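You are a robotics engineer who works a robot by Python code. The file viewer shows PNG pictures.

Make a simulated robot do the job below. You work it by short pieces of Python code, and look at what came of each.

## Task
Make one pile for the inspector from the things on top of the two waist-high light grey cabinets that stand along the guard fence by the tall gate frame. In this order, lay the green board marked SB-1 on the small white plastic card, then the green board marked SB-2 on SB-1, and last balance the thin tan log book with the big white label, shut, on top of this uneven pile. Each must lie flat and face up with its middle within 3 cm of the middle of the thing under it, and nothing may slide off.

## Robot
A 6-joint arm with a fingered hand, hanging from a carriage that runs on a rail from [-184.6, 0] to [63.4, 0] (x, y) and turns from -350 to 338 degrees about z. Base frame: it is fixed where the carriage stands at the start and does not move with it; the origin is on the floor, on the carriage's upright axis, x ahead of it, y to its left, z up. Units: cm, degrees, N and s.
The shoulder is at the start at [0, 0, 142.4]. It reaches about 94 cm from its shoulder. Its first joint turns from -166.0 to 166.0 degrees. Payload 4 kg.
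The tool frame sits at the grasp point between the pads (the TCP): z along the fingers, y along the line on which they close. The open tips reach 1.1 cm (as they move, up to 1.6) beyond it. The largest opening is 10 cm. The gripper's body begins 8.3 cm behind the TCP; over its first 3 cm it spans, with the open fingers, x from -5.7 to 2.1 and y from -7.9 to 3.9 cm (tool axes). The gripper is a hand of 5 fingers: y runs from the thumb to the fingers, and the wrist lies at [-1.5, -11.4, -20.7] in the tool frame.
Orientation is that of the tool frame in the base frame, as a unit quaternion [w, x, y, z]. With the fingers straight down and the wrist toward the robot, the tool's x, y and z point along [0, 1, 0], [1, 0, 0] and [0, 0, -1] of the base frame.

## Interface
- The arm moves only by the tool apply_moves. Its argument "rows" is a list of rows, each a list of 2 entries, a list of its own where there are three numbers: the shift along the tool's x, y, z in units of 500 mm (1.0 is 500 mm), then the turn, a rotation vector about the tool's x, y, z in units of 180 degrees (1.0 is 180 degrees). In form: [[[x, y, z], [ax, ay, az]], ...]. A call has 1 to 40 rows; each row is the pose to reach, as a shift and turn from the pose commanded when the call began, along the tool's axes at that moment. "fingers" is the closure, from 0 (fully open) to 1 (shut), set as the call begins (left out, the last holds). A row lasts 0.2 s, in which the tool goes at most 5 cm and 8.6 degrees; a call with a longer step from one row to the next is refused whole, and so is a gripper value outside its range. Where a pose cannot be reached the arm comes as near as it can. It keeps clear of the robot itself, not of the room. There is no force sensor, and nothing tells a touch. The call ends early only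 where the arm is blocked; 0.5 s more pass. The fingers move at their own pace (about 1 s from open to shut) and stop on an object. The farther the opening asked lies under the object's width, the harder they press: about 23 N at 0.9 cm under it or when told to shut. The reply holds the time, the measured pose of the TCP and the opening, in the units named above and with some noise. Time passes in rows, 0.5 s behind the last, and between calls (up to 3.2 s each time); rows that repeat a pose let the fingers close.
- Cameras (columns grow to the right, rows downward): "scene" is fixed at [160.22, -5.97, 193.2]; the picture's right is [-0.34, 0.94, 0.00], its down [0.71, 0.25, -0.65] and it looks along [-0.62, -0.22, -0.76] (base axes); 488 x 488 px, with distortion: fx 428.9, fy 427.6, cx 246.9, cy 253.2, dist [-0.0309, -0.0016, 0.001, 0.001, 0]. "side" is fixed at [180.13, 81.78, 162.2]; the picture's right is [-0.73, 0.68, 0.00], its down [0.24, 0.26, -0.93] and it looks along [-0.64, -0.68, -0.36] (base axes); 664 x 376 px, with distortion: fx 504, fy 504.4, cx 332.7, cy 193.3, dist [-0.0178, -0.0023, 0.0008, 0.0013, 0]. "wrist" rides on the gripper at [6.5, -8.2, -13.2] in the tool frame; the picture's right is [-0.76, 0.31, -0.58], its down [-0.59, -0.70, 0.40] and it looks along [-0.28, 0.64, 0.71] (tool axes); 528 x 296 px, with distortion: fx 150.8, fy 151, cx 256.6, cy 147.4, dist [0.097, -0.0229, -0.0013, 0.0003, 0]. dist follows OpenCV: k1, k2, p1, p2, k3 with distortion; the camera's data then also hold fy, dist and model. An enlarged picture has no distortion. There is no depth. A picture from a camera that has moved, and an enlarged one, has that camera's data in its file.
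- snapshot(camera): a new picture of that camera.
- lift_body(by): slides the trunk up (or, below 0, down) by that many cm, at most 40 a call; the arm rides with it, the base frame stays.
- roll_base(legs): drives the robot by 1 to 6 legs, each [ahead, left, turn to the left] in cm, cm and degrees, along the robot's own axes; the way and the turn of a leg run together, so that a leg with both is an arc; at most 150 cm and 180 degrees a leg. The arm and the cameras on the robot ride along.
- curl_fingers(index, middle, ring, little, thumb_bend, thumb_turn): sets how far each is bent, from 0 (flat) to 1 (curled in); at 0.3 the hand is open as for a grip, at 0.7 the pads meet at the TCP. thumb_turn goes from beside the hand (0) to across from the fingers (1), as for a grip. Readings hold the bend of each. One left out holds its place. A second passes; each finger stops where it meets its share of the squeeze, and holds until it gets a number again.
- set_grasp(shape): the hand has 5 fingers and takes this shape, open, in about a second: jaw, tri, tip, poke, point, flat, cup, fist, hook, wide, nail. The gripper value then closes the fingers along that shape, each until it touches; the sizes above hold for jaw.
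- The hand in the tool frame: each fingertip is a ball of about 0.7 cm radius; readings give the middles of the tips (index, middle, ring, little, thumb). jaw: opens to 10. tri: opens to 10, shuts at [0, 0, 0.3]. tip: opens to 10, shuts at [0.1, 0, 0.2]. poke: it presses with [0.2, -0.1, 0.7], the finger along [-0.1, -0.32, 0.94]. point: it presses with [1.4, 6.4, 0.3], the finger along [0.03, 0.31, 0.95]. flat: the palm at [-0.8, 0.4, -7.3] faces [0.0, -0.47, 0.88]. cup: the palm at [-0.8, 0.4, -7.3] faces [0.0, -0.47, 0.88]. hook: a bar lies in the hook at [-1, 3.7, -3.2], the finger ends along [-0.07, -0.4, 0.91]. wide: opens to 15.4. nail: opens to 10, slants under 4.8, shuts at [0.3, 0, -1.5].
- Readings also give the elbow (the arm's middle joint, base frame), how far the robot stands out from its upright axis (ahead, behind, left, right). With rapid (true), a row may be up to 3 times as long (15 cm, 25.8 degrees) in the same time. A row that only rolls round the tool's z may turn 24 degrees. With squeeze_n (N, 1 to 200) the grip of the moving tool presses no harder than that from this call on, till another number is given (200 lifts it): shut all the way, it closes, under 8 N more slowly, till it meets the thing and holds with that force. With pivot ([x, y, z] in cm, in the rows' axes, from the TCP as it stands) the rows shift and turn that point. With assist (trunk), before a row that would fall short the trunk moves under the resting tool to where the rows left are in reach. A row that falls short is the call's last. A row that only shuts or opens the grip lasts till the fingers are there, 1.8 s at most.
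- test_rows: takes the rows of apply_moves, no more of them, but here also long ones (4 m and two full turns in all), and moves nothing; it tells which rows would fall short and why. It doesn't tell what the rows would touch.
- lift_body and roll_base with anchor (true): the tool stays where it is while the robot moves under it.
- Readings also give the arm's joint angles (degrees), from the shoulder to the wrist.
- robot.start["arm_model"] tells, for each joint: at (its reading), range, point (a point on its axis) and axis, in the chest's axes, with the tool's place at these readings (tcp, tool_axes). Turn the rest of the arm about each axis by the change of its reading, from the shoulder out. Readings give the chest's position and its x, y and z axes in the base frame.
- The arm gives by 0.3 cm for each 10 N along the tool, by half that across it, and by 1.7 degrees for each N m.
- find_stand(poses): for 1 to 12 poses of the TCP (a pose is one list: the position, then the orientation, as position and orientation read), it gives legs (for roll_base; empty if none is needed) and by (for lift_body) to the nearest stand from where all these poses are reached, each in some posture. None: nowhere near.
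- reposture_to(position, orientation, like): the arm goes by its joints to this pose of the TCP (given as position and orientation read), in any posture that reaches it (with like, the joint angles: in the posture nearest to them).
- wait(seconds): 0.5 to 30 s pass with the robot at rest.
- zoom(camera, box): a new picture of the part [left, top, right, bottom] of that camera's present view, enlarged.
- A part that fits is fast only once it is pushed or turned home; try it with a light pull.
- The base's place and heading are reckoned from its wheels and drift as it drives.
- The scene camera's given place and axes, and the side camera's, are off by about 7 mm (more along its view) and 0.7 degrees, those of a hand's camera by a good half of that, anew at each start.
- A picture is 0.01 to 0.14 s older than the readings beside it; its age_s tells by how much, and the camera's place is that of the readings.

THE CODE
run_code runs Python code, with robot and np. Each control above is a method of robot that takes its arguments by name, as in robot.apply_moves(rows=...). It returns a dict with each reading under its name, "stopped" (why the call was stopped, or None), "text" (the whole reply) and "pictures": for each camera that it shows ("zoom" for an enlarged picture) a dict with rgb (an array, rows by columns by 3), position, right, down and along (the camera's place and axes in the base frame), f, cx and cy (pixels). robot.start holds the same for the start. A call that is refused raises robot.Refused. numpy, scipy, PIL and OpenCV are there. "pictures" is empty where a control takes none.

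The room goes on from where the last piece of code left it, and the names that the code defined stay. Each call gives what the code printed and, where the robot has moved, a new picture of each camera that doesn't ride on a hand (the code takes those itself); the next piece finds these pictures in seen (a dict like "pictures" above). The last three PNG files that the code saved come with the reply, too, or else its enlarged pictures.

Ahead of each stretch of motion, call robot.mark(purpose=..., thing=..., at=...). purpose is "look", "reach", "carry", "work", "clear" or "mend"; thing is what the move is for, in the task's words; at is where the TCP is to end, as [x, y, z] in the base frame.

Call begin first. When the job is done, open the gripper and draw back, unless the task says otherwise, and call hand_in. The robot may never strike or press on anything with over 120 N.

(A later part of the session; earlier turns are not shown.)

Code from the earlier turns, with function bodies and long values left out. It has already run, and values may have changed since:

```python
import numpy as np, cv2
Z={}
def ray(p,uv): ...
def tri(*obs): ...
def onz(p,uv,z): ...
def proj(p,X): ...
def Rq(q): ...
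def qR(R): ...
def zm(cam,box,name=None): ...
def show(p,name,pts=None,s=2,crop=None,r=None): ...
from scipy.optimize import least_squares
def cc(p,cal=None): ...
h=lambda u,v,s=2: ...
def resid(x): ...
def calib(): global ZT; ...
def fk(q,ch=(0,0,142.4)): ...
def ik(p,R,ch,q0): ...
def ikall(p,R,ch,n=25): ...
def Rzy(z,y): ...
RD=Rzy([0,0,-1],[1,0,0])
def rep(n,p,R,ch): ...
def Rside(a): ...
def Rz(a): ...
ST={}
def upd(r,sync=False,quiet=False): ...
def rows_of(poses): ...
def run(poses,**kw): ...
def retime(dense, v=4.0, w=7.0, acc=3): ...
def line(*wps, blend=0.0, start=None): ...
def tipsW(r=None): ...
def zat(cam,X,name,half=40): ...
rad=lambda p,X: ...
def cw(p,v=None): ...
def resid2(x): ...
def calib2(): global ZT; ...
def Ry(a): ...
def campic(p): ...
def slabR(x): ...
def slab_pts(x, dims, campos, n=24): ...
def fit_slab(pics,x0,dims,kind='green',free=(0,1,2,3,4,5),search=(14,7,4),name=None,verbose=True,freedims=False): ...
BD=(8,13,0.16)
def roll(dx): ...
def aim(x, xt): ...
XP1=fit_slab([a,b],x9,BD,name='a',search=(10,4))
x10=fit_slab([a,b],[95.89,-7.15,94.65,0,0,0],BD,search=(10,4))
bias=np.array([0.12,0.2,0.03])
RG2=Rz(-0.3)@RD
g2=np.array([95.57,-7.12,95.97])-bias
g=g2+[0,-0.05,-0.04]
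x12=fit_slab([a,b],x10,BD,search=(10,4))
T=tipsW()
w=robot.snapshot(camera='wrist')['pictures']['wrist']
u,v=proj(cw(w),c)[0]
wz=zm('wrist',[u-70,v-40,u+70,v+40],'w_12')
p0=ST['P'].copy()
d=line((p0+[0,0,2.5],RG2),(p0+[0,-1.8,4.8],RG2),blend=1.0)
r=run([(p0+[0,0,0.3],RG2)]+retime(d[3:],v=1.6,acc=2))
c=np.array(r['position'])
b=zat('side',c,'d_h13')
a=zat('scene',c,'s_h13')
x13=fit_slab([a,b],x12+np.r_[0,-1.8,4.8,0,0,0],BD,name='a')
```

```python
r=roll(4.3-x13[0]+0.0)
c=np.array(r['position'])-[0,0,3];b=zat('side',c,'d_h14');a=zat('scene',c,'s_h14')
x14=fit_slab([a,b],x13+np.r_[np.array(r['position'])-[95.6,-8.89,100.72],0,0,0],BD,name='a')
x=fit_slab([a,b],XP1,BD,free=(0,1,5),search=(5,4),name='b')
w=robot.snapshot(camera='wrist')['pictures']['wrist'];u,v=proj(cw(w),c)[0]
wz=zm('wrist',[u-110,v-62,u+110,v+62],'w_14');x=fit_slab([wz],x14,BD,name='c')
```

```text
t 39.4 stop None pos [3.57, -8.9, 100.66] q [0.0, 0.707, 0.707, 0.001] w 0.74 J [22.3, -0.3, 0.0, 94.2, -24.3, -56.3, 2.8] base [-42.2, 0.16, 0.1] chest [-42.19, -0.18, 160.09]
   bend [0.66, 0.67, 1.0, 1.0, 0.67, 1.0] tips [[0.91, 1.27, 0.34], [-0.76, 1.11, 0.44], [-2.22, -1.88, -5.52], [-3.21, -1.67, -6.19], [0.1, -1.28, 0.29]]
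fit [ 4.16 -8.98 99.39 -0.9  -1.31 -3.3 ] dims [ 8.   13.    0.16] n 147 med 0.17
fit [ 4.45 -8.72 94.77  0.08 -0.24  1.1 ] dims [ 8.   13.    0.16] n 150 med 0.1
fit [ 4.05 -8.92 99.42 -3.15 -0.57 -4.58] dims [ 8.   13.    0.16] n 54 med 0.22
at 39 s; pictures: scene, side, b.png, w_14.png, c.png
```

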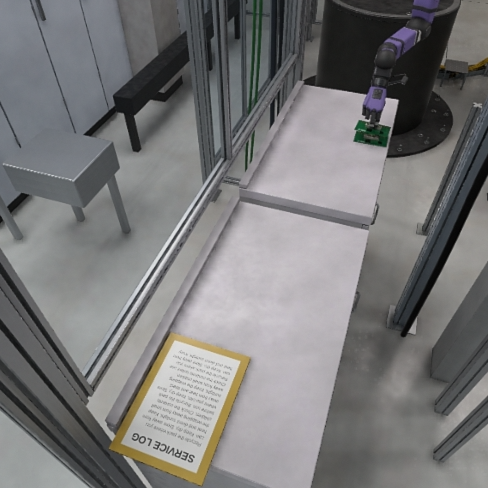

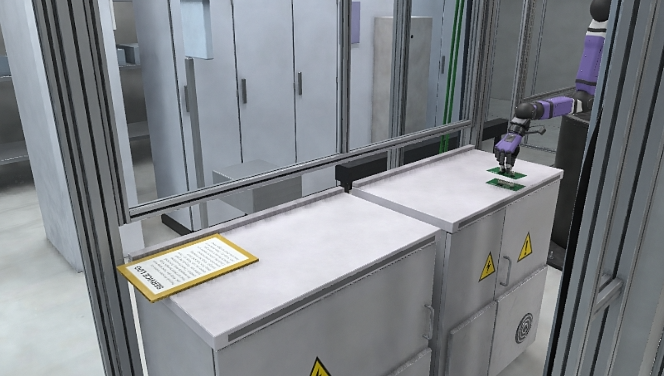

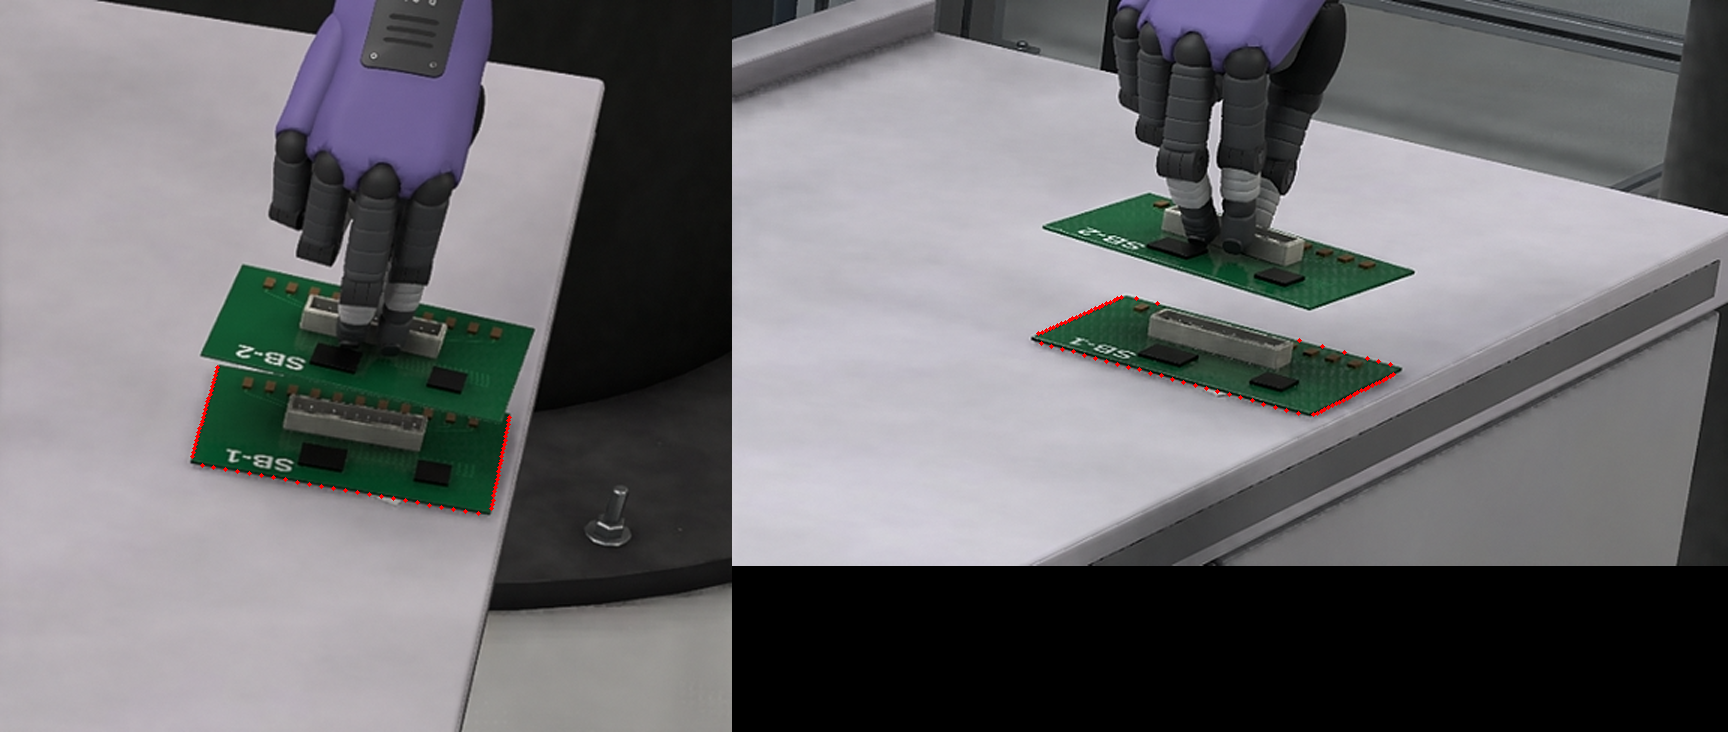

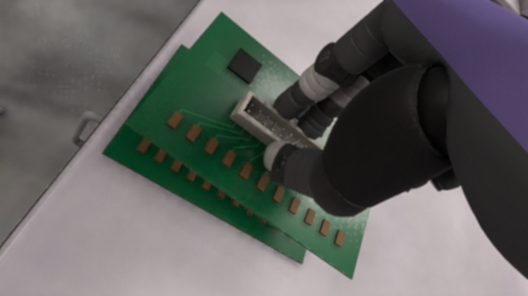

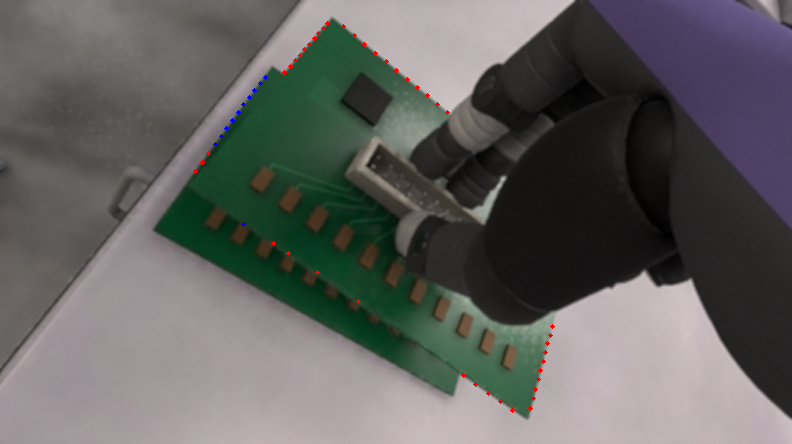

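```python
p=cc(Z['d_h10'])
for zz in (0.9,1.0):
    pts=np.array([onz(p,h(*uv),x10[2]+zz) for uv in [(598,375),(779,463),(738,485),(555,392)]])-x10[:3];print(zz,pts.mean(0),pts[:,:2].ravel())
print('base',onz(p,h(738,523),x10[2])-x10[:3],onz(p,h(779,501),x10[2])-x10[:3],onz(p,h(555,428),x10[2])-x10[:3])
XT2=np.array([4.33,-8.8,95.88,0.08,-0.24,1.1])
g,Rg=aim(x14,XT2+[0,0,0.45,0,0,0]);print(g)
robot.mark(purpose='carry',thing='green board SB-2',at=(g-[0,0,.45]).round(1).tolist())
r=run(retime(line((g,Rg)),v=1.0,acc=2))
c=np.array([4.3,-8.8,96]);b=zat('side',c,'d_h15',half=36);a=zat('scene',c,'s_h15',half=36)
x15=fit_slab([a,b],XT2+[0,0,0.45,0,0,0],BD,name='a',search=(5,4,3));show(b,'b',s=4,crop=(170,110,500,260));show(a,'c',s=4,crop=(110,180,380,330))
```

```text
0.9 [-0.47 -0.17  0.9 ] [-1.06 -3.09 -1.21  2.72  0.16  2.83  0.22 -3.15]
1.0 [-0.34 -0.04  1.  ] [-0.93 -2.95 -1.08  2.85  0.29  2.96  0.35 -3.01]
base [0.23 2.91 0.  ] [-1.14  2.81  0.  ] [ 0.26 -3.11  0.  ]
[ 3.75 -9.05 97.65]
t 40.8 stop None pos [3.93, -8.86, 97.63] q [-0.01, 0.68, 0.733, 0.002] w 0.67 J [24.3, 2.0, 0.0, 86.3, -28.9, -52.2, 0.5] base [-42.15, 0.16, 0.1] chest [-42.19, -0.06, 160.07]
   bend [0.66, 0.67, 1.0, 1.0, 0.68, 1.0] tips [[0.9, 1.11, 0.34], [-0.91, 1.03, 0.4], [-2.22, -1.88, -5.52], [-3.21, -1.67, -6.19], [-0.02, -1.35, 0.42]]
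   cmd [ 3.75 -9.05 97.65] err [ 0.18  0.19 -0.02] rot err [ 0.08 -0.45  0.19]
fit [ 4.59 -8.85 96.35  0.36 -0.91  3.06] dims [ 8.   13.    0.16] n 124 med 0.15
at 41 s; pictures: scene, side, a.png, b.png, c.png
```

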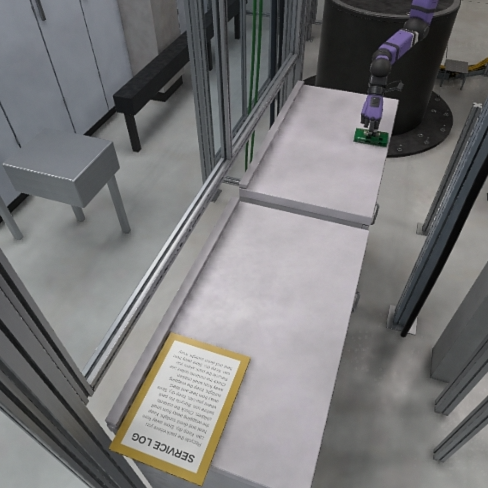

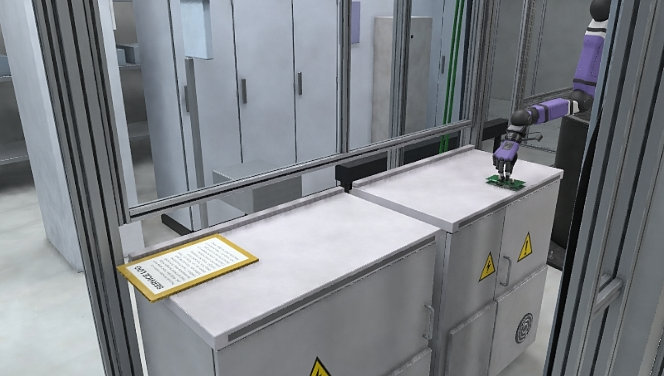

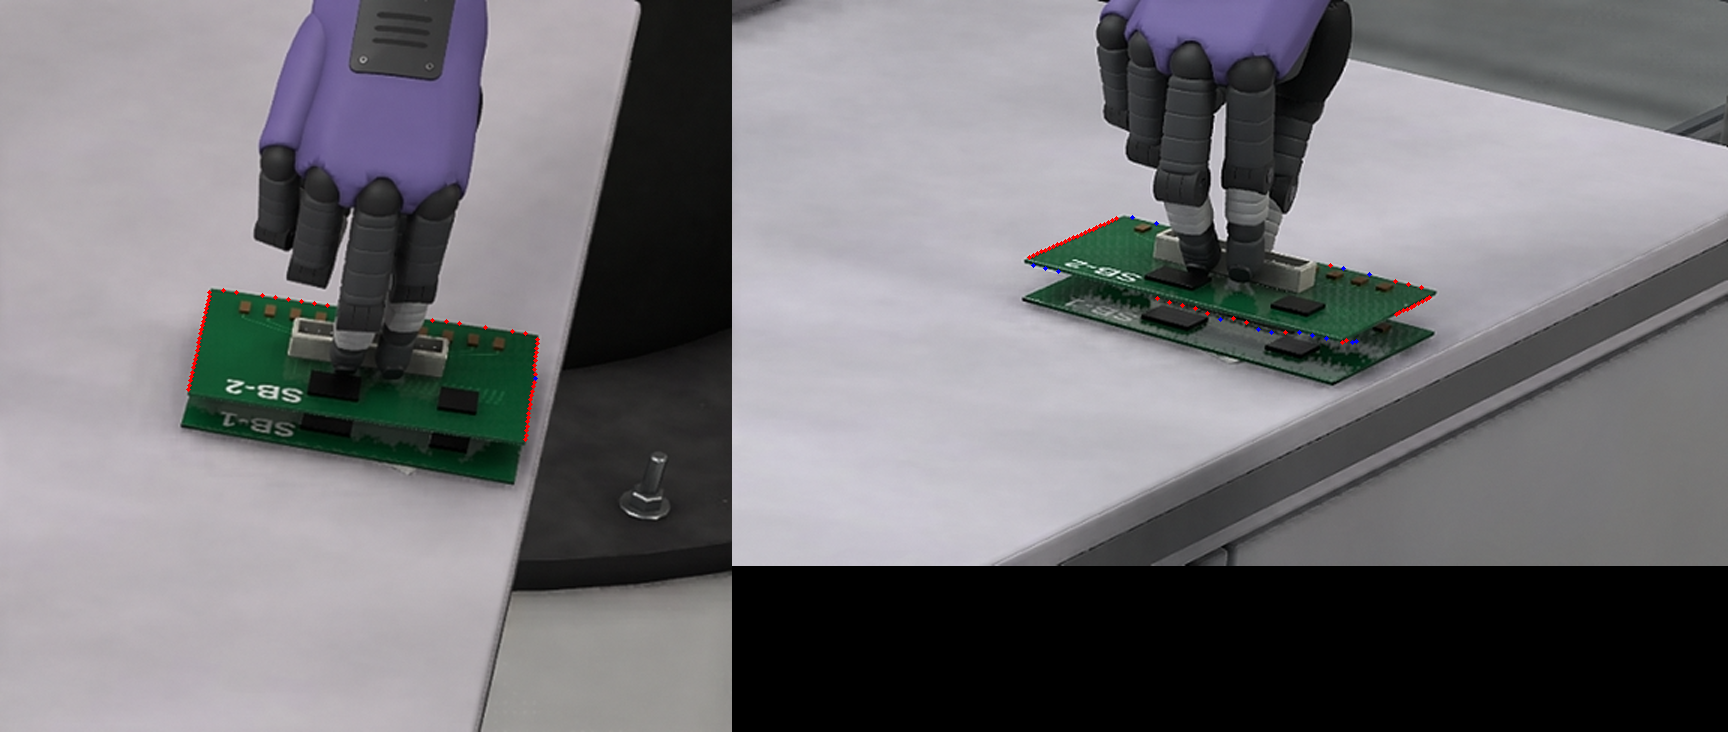

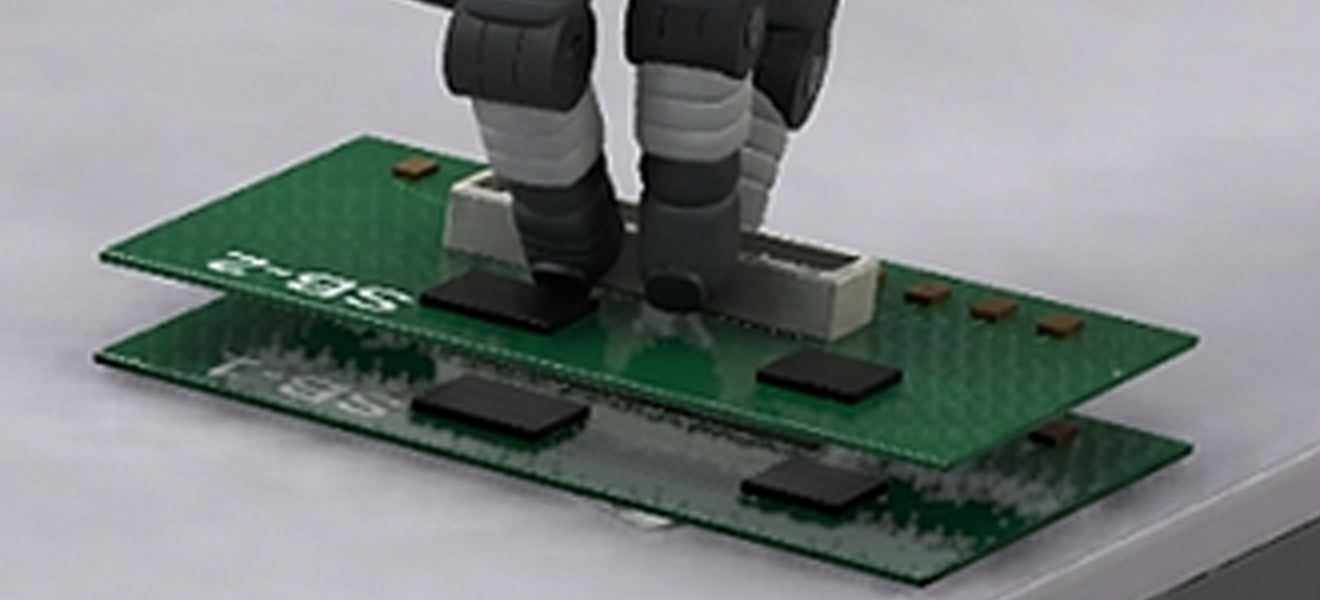

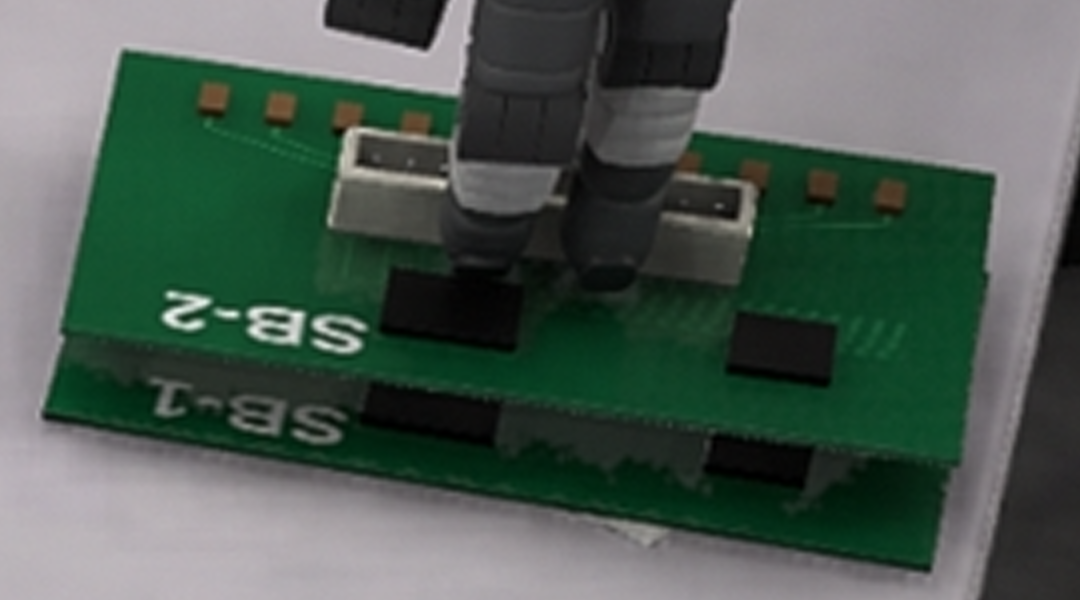

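```python
CN=np.array([[-1,-1],[-1,1],[1,1],[1,-1]])*.5
def pnp(obs,x0,dims,free=(0,1,2,3,4,5)):
    x=np.array(x0,float);free=list(free)
    def f(y):
        xx=x.copy();xx[free]=y;R=slabR(xx)
        return np.concatenate([proj(campic(p),xx[:3]+R@np.r_[CN[i]*dims[:2],0])[0]-uv for p,i,uv in obs])
    s=least_squares(f,x[free]);x[free]=s.x;print('pnp',x,'res',s.fun.round(1));return x
def cr(o,s,uv): return np.array(o)+(np.array(uv)+.5)/s-.5
ob=[(Z['d_h15'],i,cr((170,110),4,uv)) for i,uv in enumerate([(364,135),(1199,337),(948,461),(99,253)])]+[(Z['s_h15'],i,cr((110,180),4,uv)) for i,uv in enumerate([(123,49),(996,175),(961,459),(62,326)])]
x15=pnp(ob,x15,BD)
ob=[(Z['d_h15'],i,cr((170,110),4,uv)) for i,uv in [(3,(94,353)),(1,(1194,445)),(2,(922,578))]]+[(Z['s_h15'],i,cr((110,180),4,uv)) for i,uv in [(3,(43,412)),(2,(932,565))]]
x=pnp(ob,XP1,BD,free=(0,1,2,5))
def conpts(x,hh=1.0): return np.array([x[:3]+slabR(x)@np.r_[CN[i]*[1.3,6]+[-.35,0],z] for z in(hh,0) for i in range(4)])
show(Z['s_h10'],'a',proj(cc(Z['s_h10']),conpts(x10)),s=4,crop=(150,230,350,330));show(Z['d_h10'],'b',proj(cc(Z['d_h10']),conpts(x10)),s=5,crop=(250,170,420,280))
```

```text
pnp [ 4.42 -8.83 96.33  0.41 -1.35  3.03] res [-0.7  1.1 -0.4  0.5 -0.4  0.6 -0.3  0.1  0.3 -0.8  0.6 -0.8  0.6 -0.2  0.1 -0.5]
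pnp [ 4.42 -8.71 94.76  0.08 -0.24  1.1 ] res [-0.4  0.2 -0.3  0.3  0.   0.3  0.2 -0.6  0.3 -0.2]
at 41 s; pictures: a.png, b.png
```

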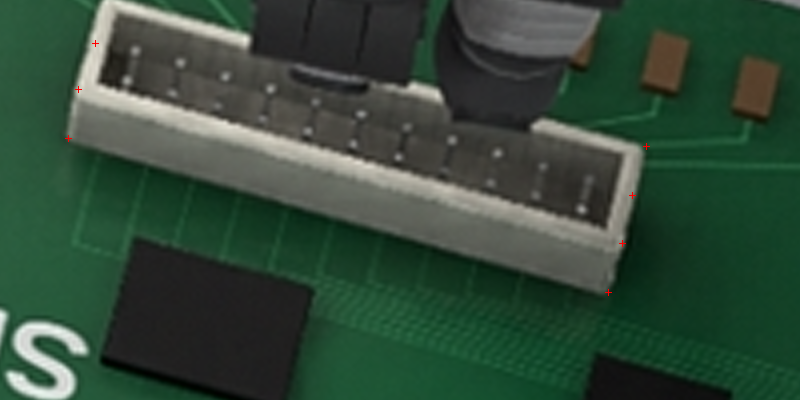

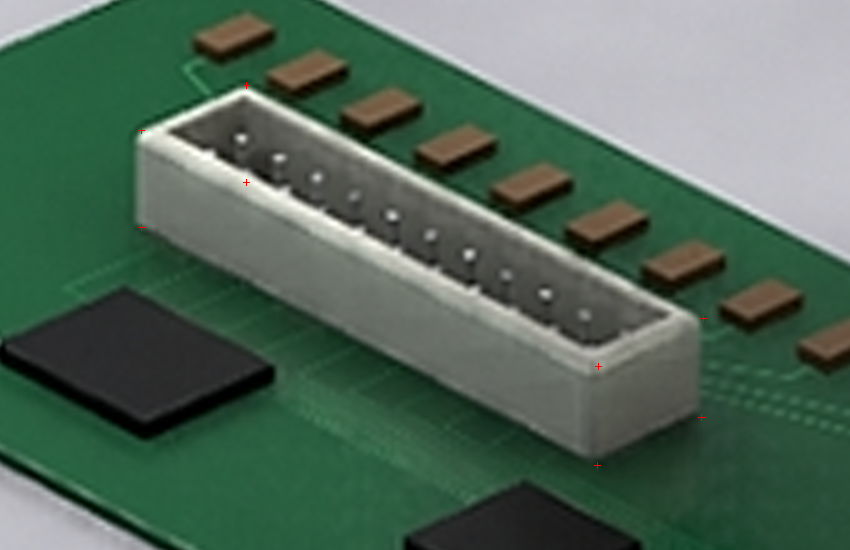

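```python
XT2=np.array([4.32,-8.8,95.87,0.08,-0.3,1.3])
g,Rg=aim(x15,XT2);print(g)
r=run(retime(line((g,Rg)),v=0.25,w=1.5,acc=1))
b=zat('side',c,'d_h16',half=36);a=zat('scene',c,'s_h16',half=36)
def corners(x,dims): return np.array([x[:3]+slabR(x)@np.r_[CN[i]*dims[:2],0] for i in range(4)])
show(b,'b',proj(cc(b),corners(XT2,BD)),s=4,crop=(170,110,500,260));show(a,'c',proj(cc(a),corners(XT2,BD)),s=4,crop=(110,180,380,330))
```

```text
[ 3.66 -8.99 97.2 ]
t 41.5 stop None pos [3.92, -8.85, 97.32] q [-0.015, 0.691, 0.723, -0.005] w 0.66 J [22.8, 2.1, 0.0, 86.0, -25.1, -53.0, 0.0] base [-42.15, 0.16, 0.1] chest [-42.18, -0.06, 160.08]
   bend [0.67, 0.67, 1.0, 1.0, 0.68, 1.0] tips [[0.9, 1.11, 0.34], [-0.91, 1.03, 0.4], [-2.22, -1.88, -5.52], [-3.21, -1.67, -6.19], [-0.02, -1.35, 0.42]]
   cmd [ 3.66 -8.99 97.2 ] err [0.26 0.14 0.12] rot err [ 0.17 -0.53  0.23]
at 42 s; pictures: scene, side, s_h16.png, b.png, c.png
```

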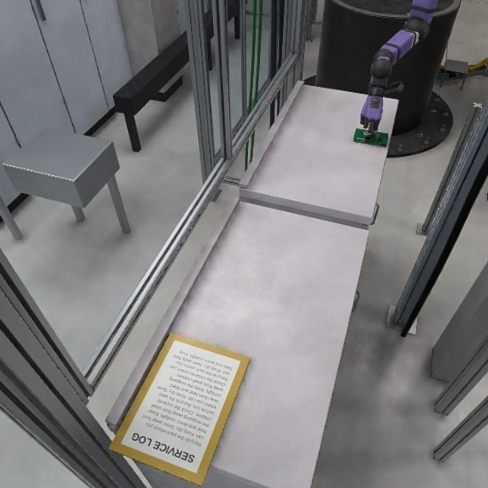

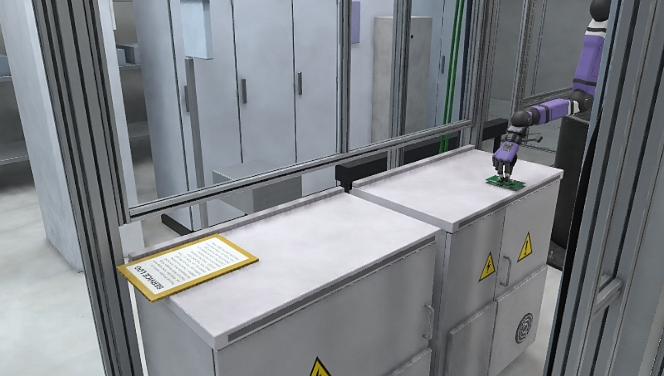

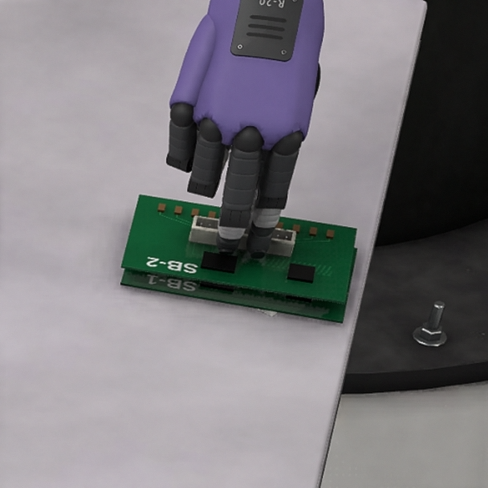

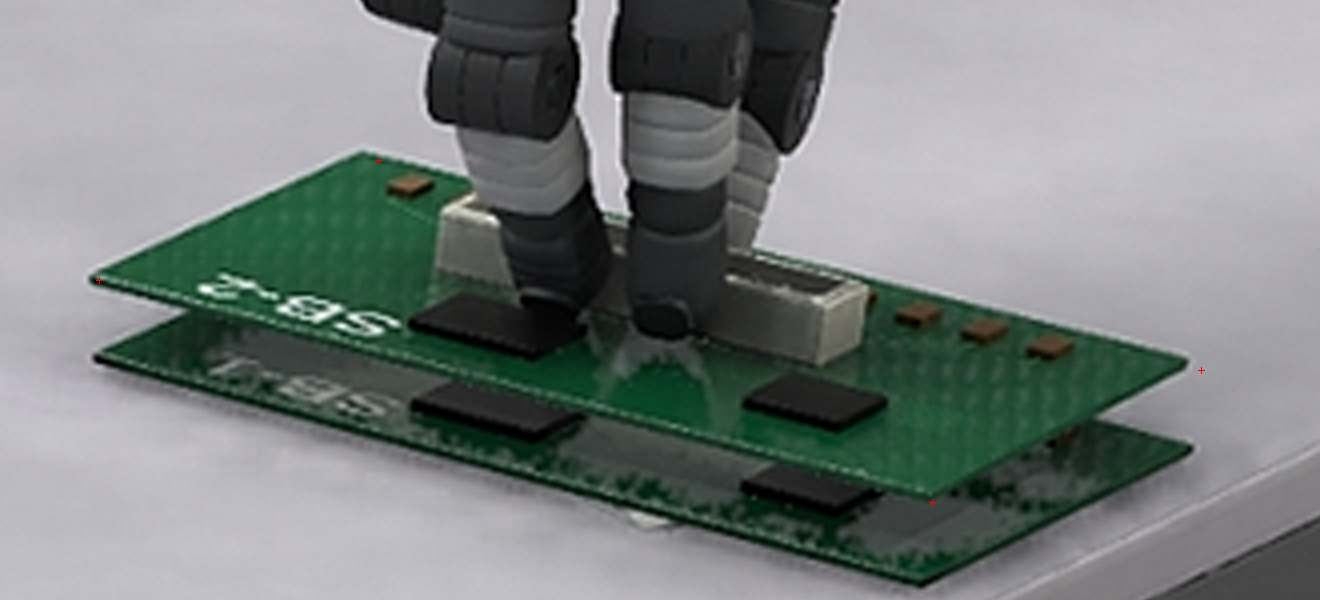

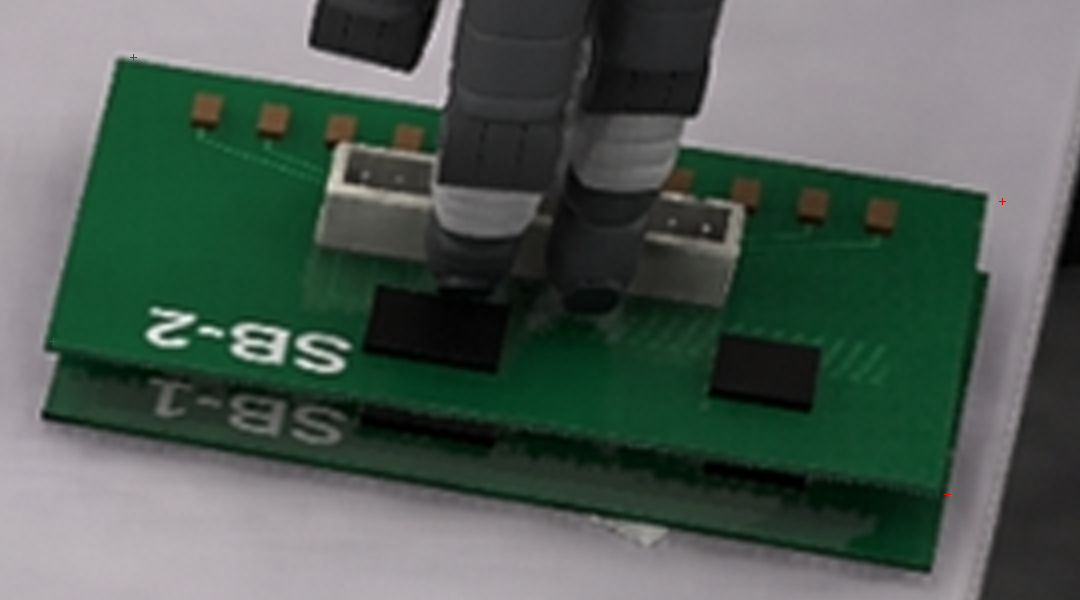

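```python
ob=[(Z['d_h16'],i,cr((170,110),4,uv)) for i,uv in enumerate([(360,150),(1189,359),(928,492),(88,276)])]+[(Z['s_h16'],i,cr((110,180),4,uv)) for i,uv in enumerate([(117,58),(989,194),(943,488),(45,343)])]
x16=pnp(ob,XT2,BD)
```

```text
pnp [ 4.43 -8.94 95.97  0.1  -0.21  2.2 ] res [-0.3  0.7 -0.3  0.1 -0.2  0.4 -0.2 -0.1  0.3 -0.5  0.1 -0.4  0.  -0.2  0.4 -0.1]
at 42 s; pictures: none, as the robot has not moved
```

```python
g=ST['P']+[-0.15,0.03,-0.03];Rg=ST['R']
r=run([(g,Rg)])
robot.mark(purpose='clear',thing='green board SB-2',at=[4.0,-8.9,102])
r=run([(g,Rg)],fingers=0.81)
b=zat('side',c,'d_h17',half=36);a=zat('scene',c,'s_h17',half=36)
show(b,'b',proj(cc(b),corners(x16,BD)),s=4,crop=(170,110,500,260));show(a,'c',proj(cc(a),corners(x16,BD)),s=4,crop=(110,180,380,330))
w=robot.snapshot(camera='wrist')['pictures']['wrist'];u,v=proj(cw(w),c+[0,0,1])[0]
wz=zm('wrist',[u-70,v-40,u+70,v+40]);show(wz,'a')
```

```text
t 42.0 stop None pos [3.84, -8.88, 97.35] q [-0.015, 0.691, 0.723, -0.007] w 0.66 J [22.8, 1.8, 0.0, 86.3, -25.1, -53.1, -0.1] base [-42.25, 0.44, 0.1] chest [-42.18, -0.06, 160.07]
   bend [0.67, 0.67, 1.0, 1.0, 0.68, 1.0] tips [[0.9, 1.11, 0.34], [-0.91, 1.03, 0.4], [-2.22, -1.88, -5.52], [-3.21, -1.67, -6.19], [-0.02, -1.35, 0.42]]
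   cmd [ 3.51 -8.96 97.17] err [0.33 0.08 0.18] rot err [ 0.   -0.38  0.23]
t 43.5 stop None pos [3.71, -8.91, 97.1] q [-0.016, 0.691, 0.723, -0.007] w 2.02 J [22.8, 1.8, 0.0, 86.3, -25.1, -53.0, -0.1] base [-42.26, 0.44, 0.1] chest [-42.18, -0.06, 160.07]
   bend [0.62, 0.61, 0.94, 0.96, 0.62, 1.0] tips [[0.88, 1.58, 0.39], [-0.93, 1.76, 0.22], [-2.34, -1.67, -4.28], [-3.27, -1.68, -5.05], [0.02, -1.67, 0.39]]
   cmd [ 3.51 -8.96 97.17] err [ 0.2   0.05 -0.07] rot err [ 0.08 -0.29  0.23]
at 44 s; pictures: scene, side, b.png, c.png, a.png
```

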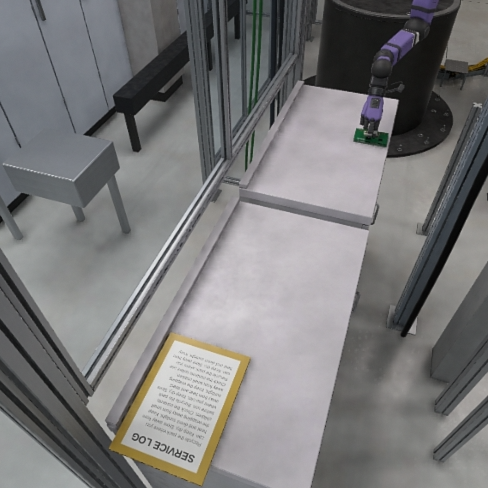

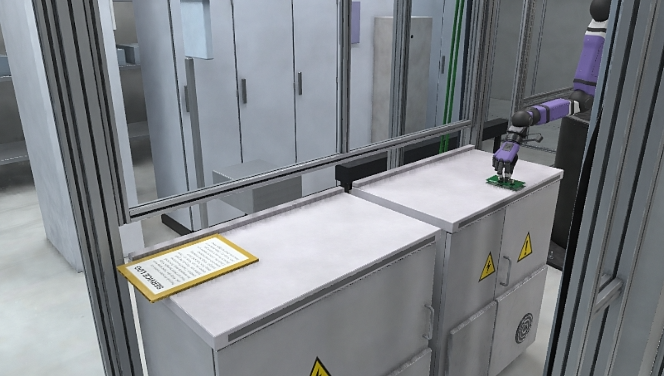

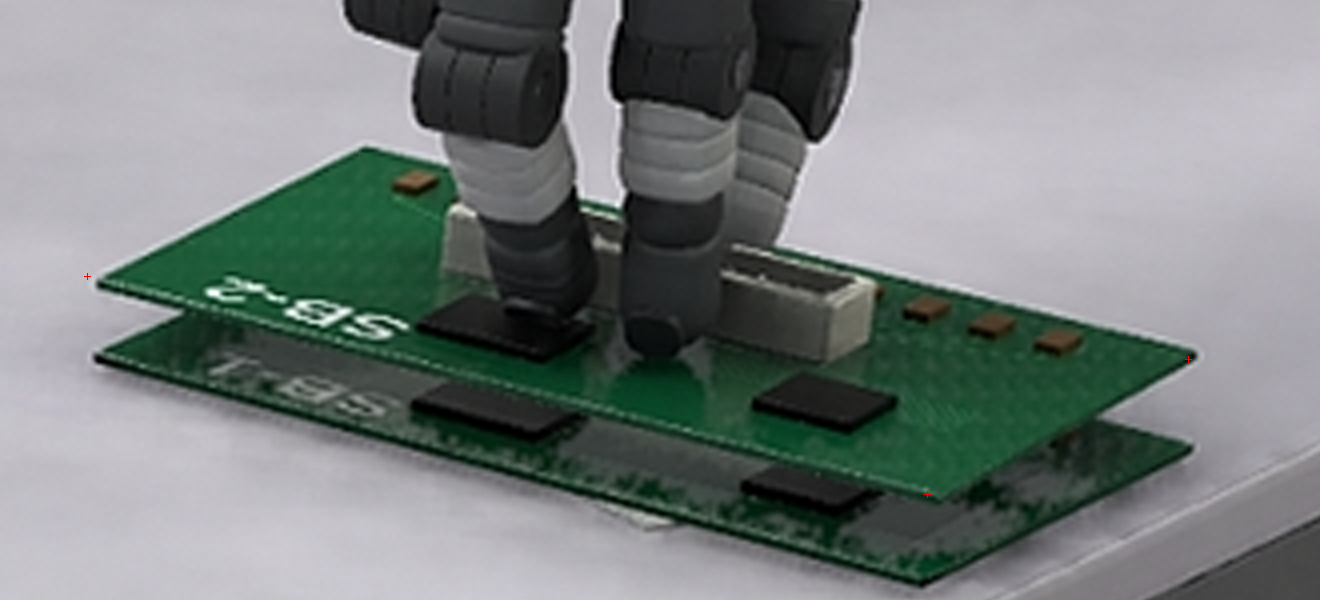

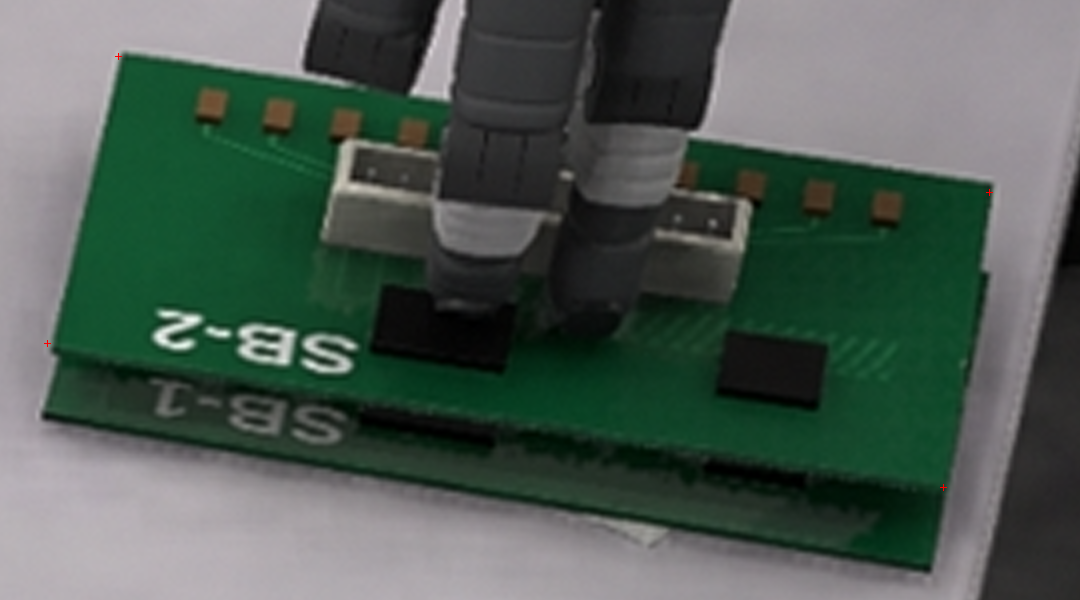

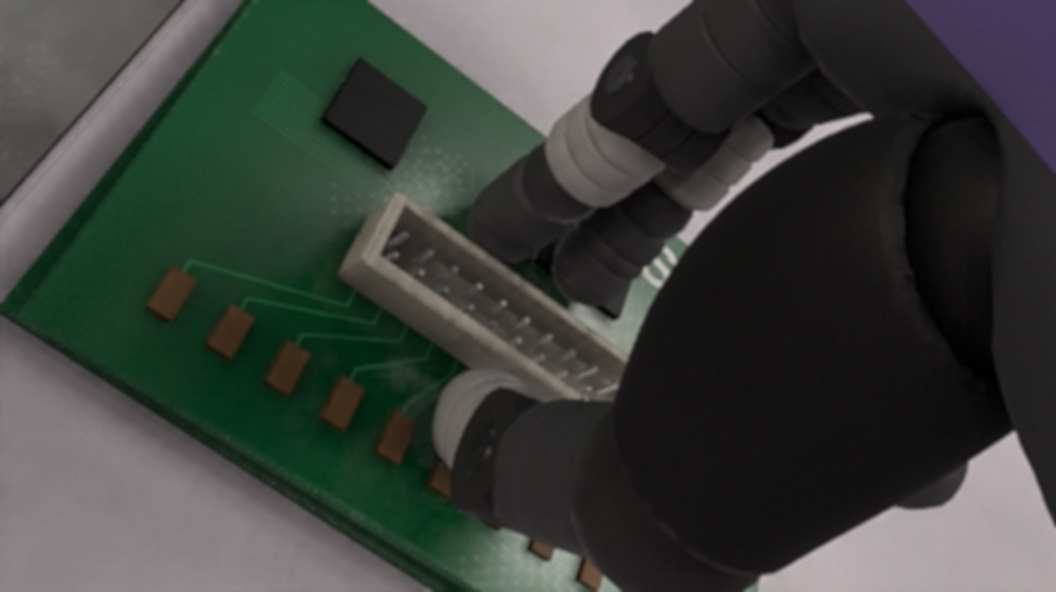

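```python
p0=ST['P'].copy()
r=run([(p0+[0,0,0.3],Rg)]+retime(line((p0+[0,0,6.5],Rg))[3:],v=1.8,acc=3))
b=zat('side',c,'d_h18',half=36);a=zat('scene',c,'s_h18',half=36)
show(b,'b',proj(cc(b),corners(x16,BD)),s=4,crop=(170,110,500,260));show(a,'c',proj(cc(a),corners(x16,BD)),s=4,crop=(110,180,380,330))
```

```text
t 45.4 stop None pos [3.63, -8.81, 103.54] q [-0.015, 0.691, 0.723, -0.008] w 1.94 J [24.9, 2.2, 0.0, 97.5, -36.9, -63.0, 11.4] base [-42.26, 0.44, 0.1] chest [-42.19, -0.06, 160.07]
   bend [0.61, 0.62, 0.94, 0.96, 0.62, 1.0] tips [[0.78, 1.69, 0.35], [-0.9, 1.69, 0.42], [-2.41, -1.59, -4.05], [-3.3, -1.64, -4.91], [0.0, -1.73, 0.23]]
   cmd [  3.51  -8.96 103.67] err [ 0.12  0.15 -0.13] rot err [-0.08 -0.3   0.24]
at 45 s; pictures: scene, side, s_h18.png, b.png, c.png
```

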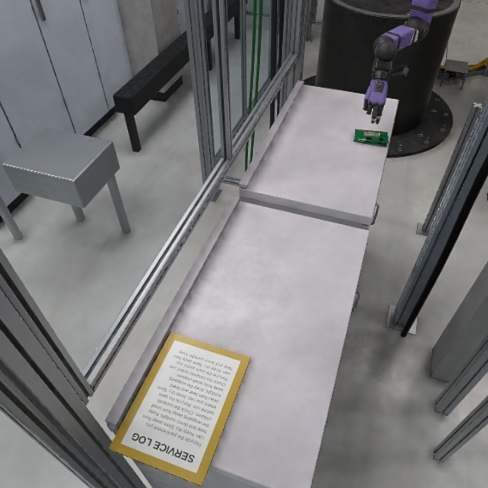

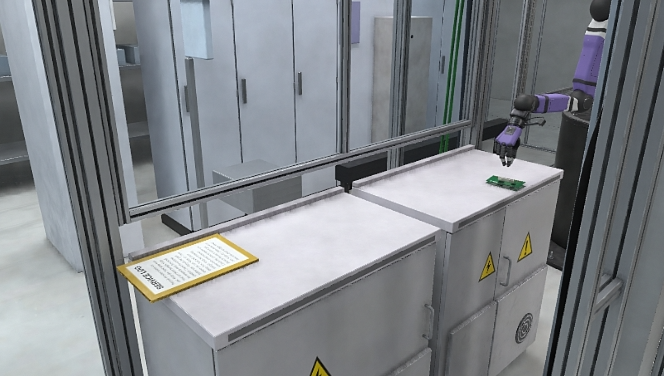

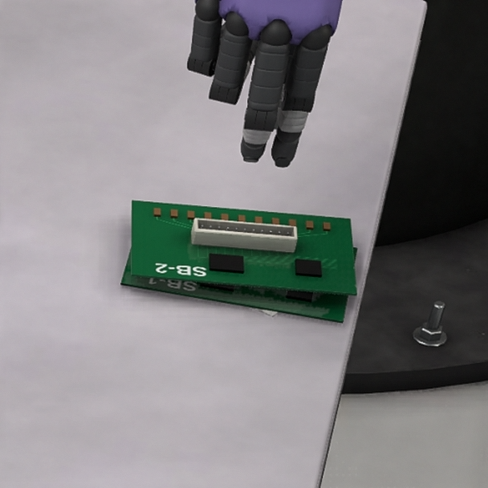

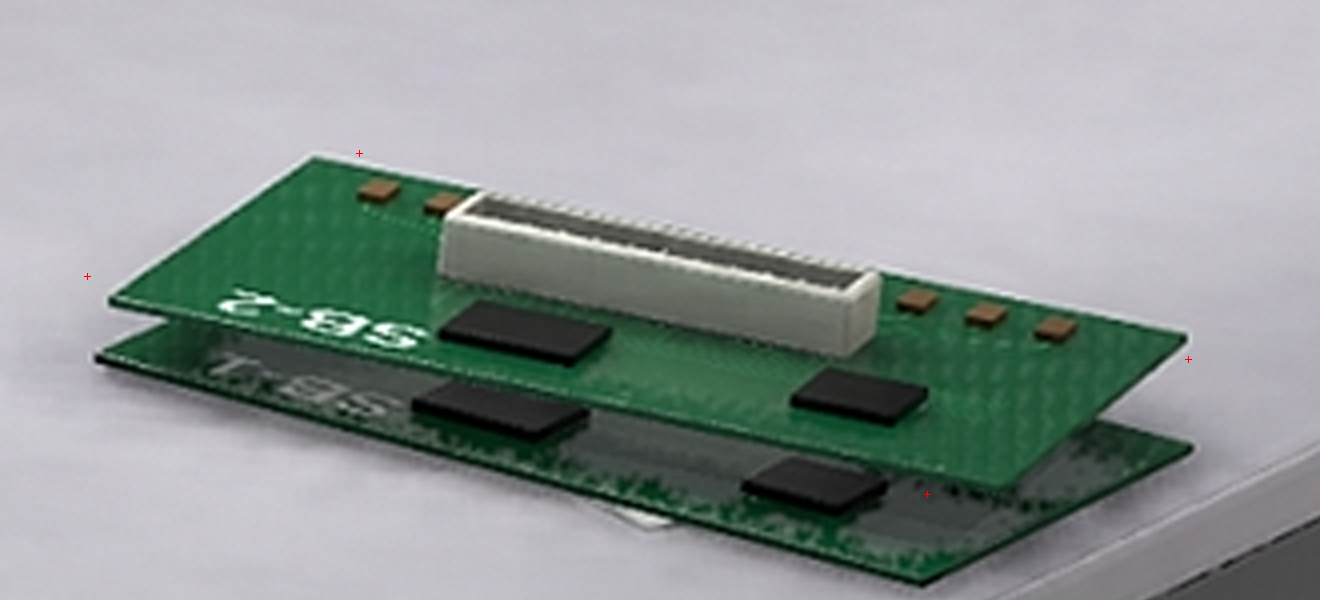

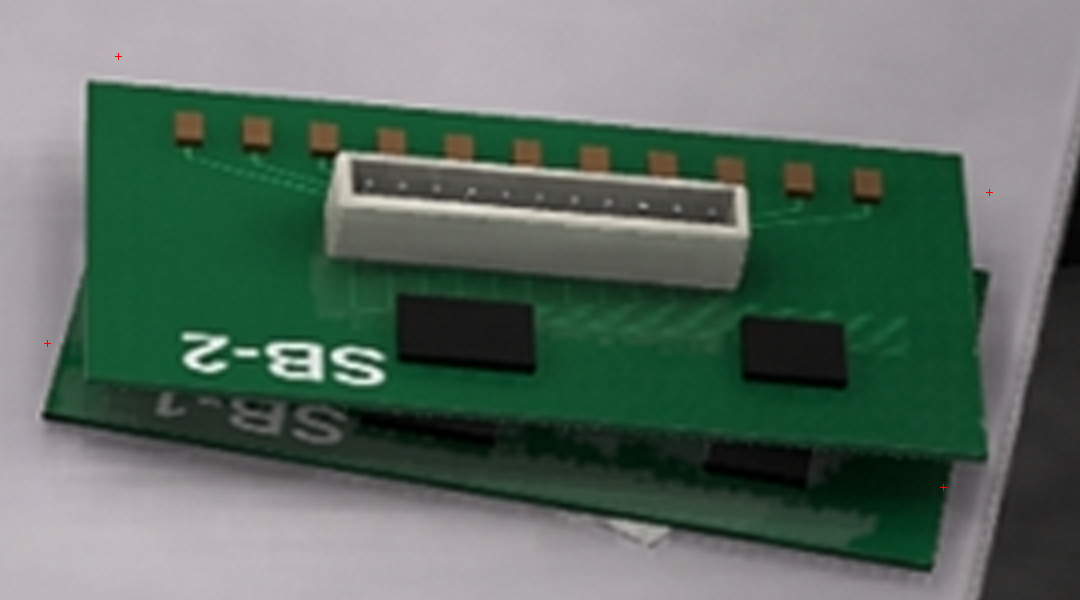

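```python
ob=[(Z['d_h18'],i,cr((170,110),4,uv)) for i,uv in enumerate([(316,155),(1188,334),(1011,481),(108,297)])]+[(Z['s_h18'],i,cr((110,180),4,uv)) for i,uv in enumerate([(88,80),(962,155),(987,455),(86,375)])]
x18=pnp(ob,x16,BD)
upd(robot.wait(seconds=1.0))
b=zat('side',c,'d_h19',half=36);a=zat('scene',c,'s_h19',half=36)
show(b,'b',proj(cc(b),corners(x18,BD)),s=4,crop=(170,110,500,260));show(a,'c',proj(cc(a),corners(x18,BD)),s=4,crop=(110,180,380,330))
```

```text
pnp [ 4.22 -8.84 95.96  0.1  -0.3   9.88] res [-0.7  0.9  0.2  0.5 -1.8  1.   0.3  0.  -0.  -0.6  0.1 -0.9  0.9 -0.7  0.7 -0.3]
t 46.4 stop None pos [3.66, -8.81, 103.54] q [-0.017, 0.691, 0.723, -0.006] w 1.94 J [24.9, 2.2, 0.0, 97.4, -37.0, -62.9, 11.4] base [-42.26, 0.44, 0.1] chest [-42.19, -0.06, 160.07]
   bend [0.61, 0.62, 0.94, 0.96, 0.62, 1.0] tips [[0.78, 1.69, 0.35], [-0.9, 1.69, 0.42], [-2.41, -1.59, -4.05], [-3.3, -1.64, -4.91], [0.0, -1.73, 0.23]]
at 46 s; pictures: scene, side, s_h19.png, b.png, c.png
```

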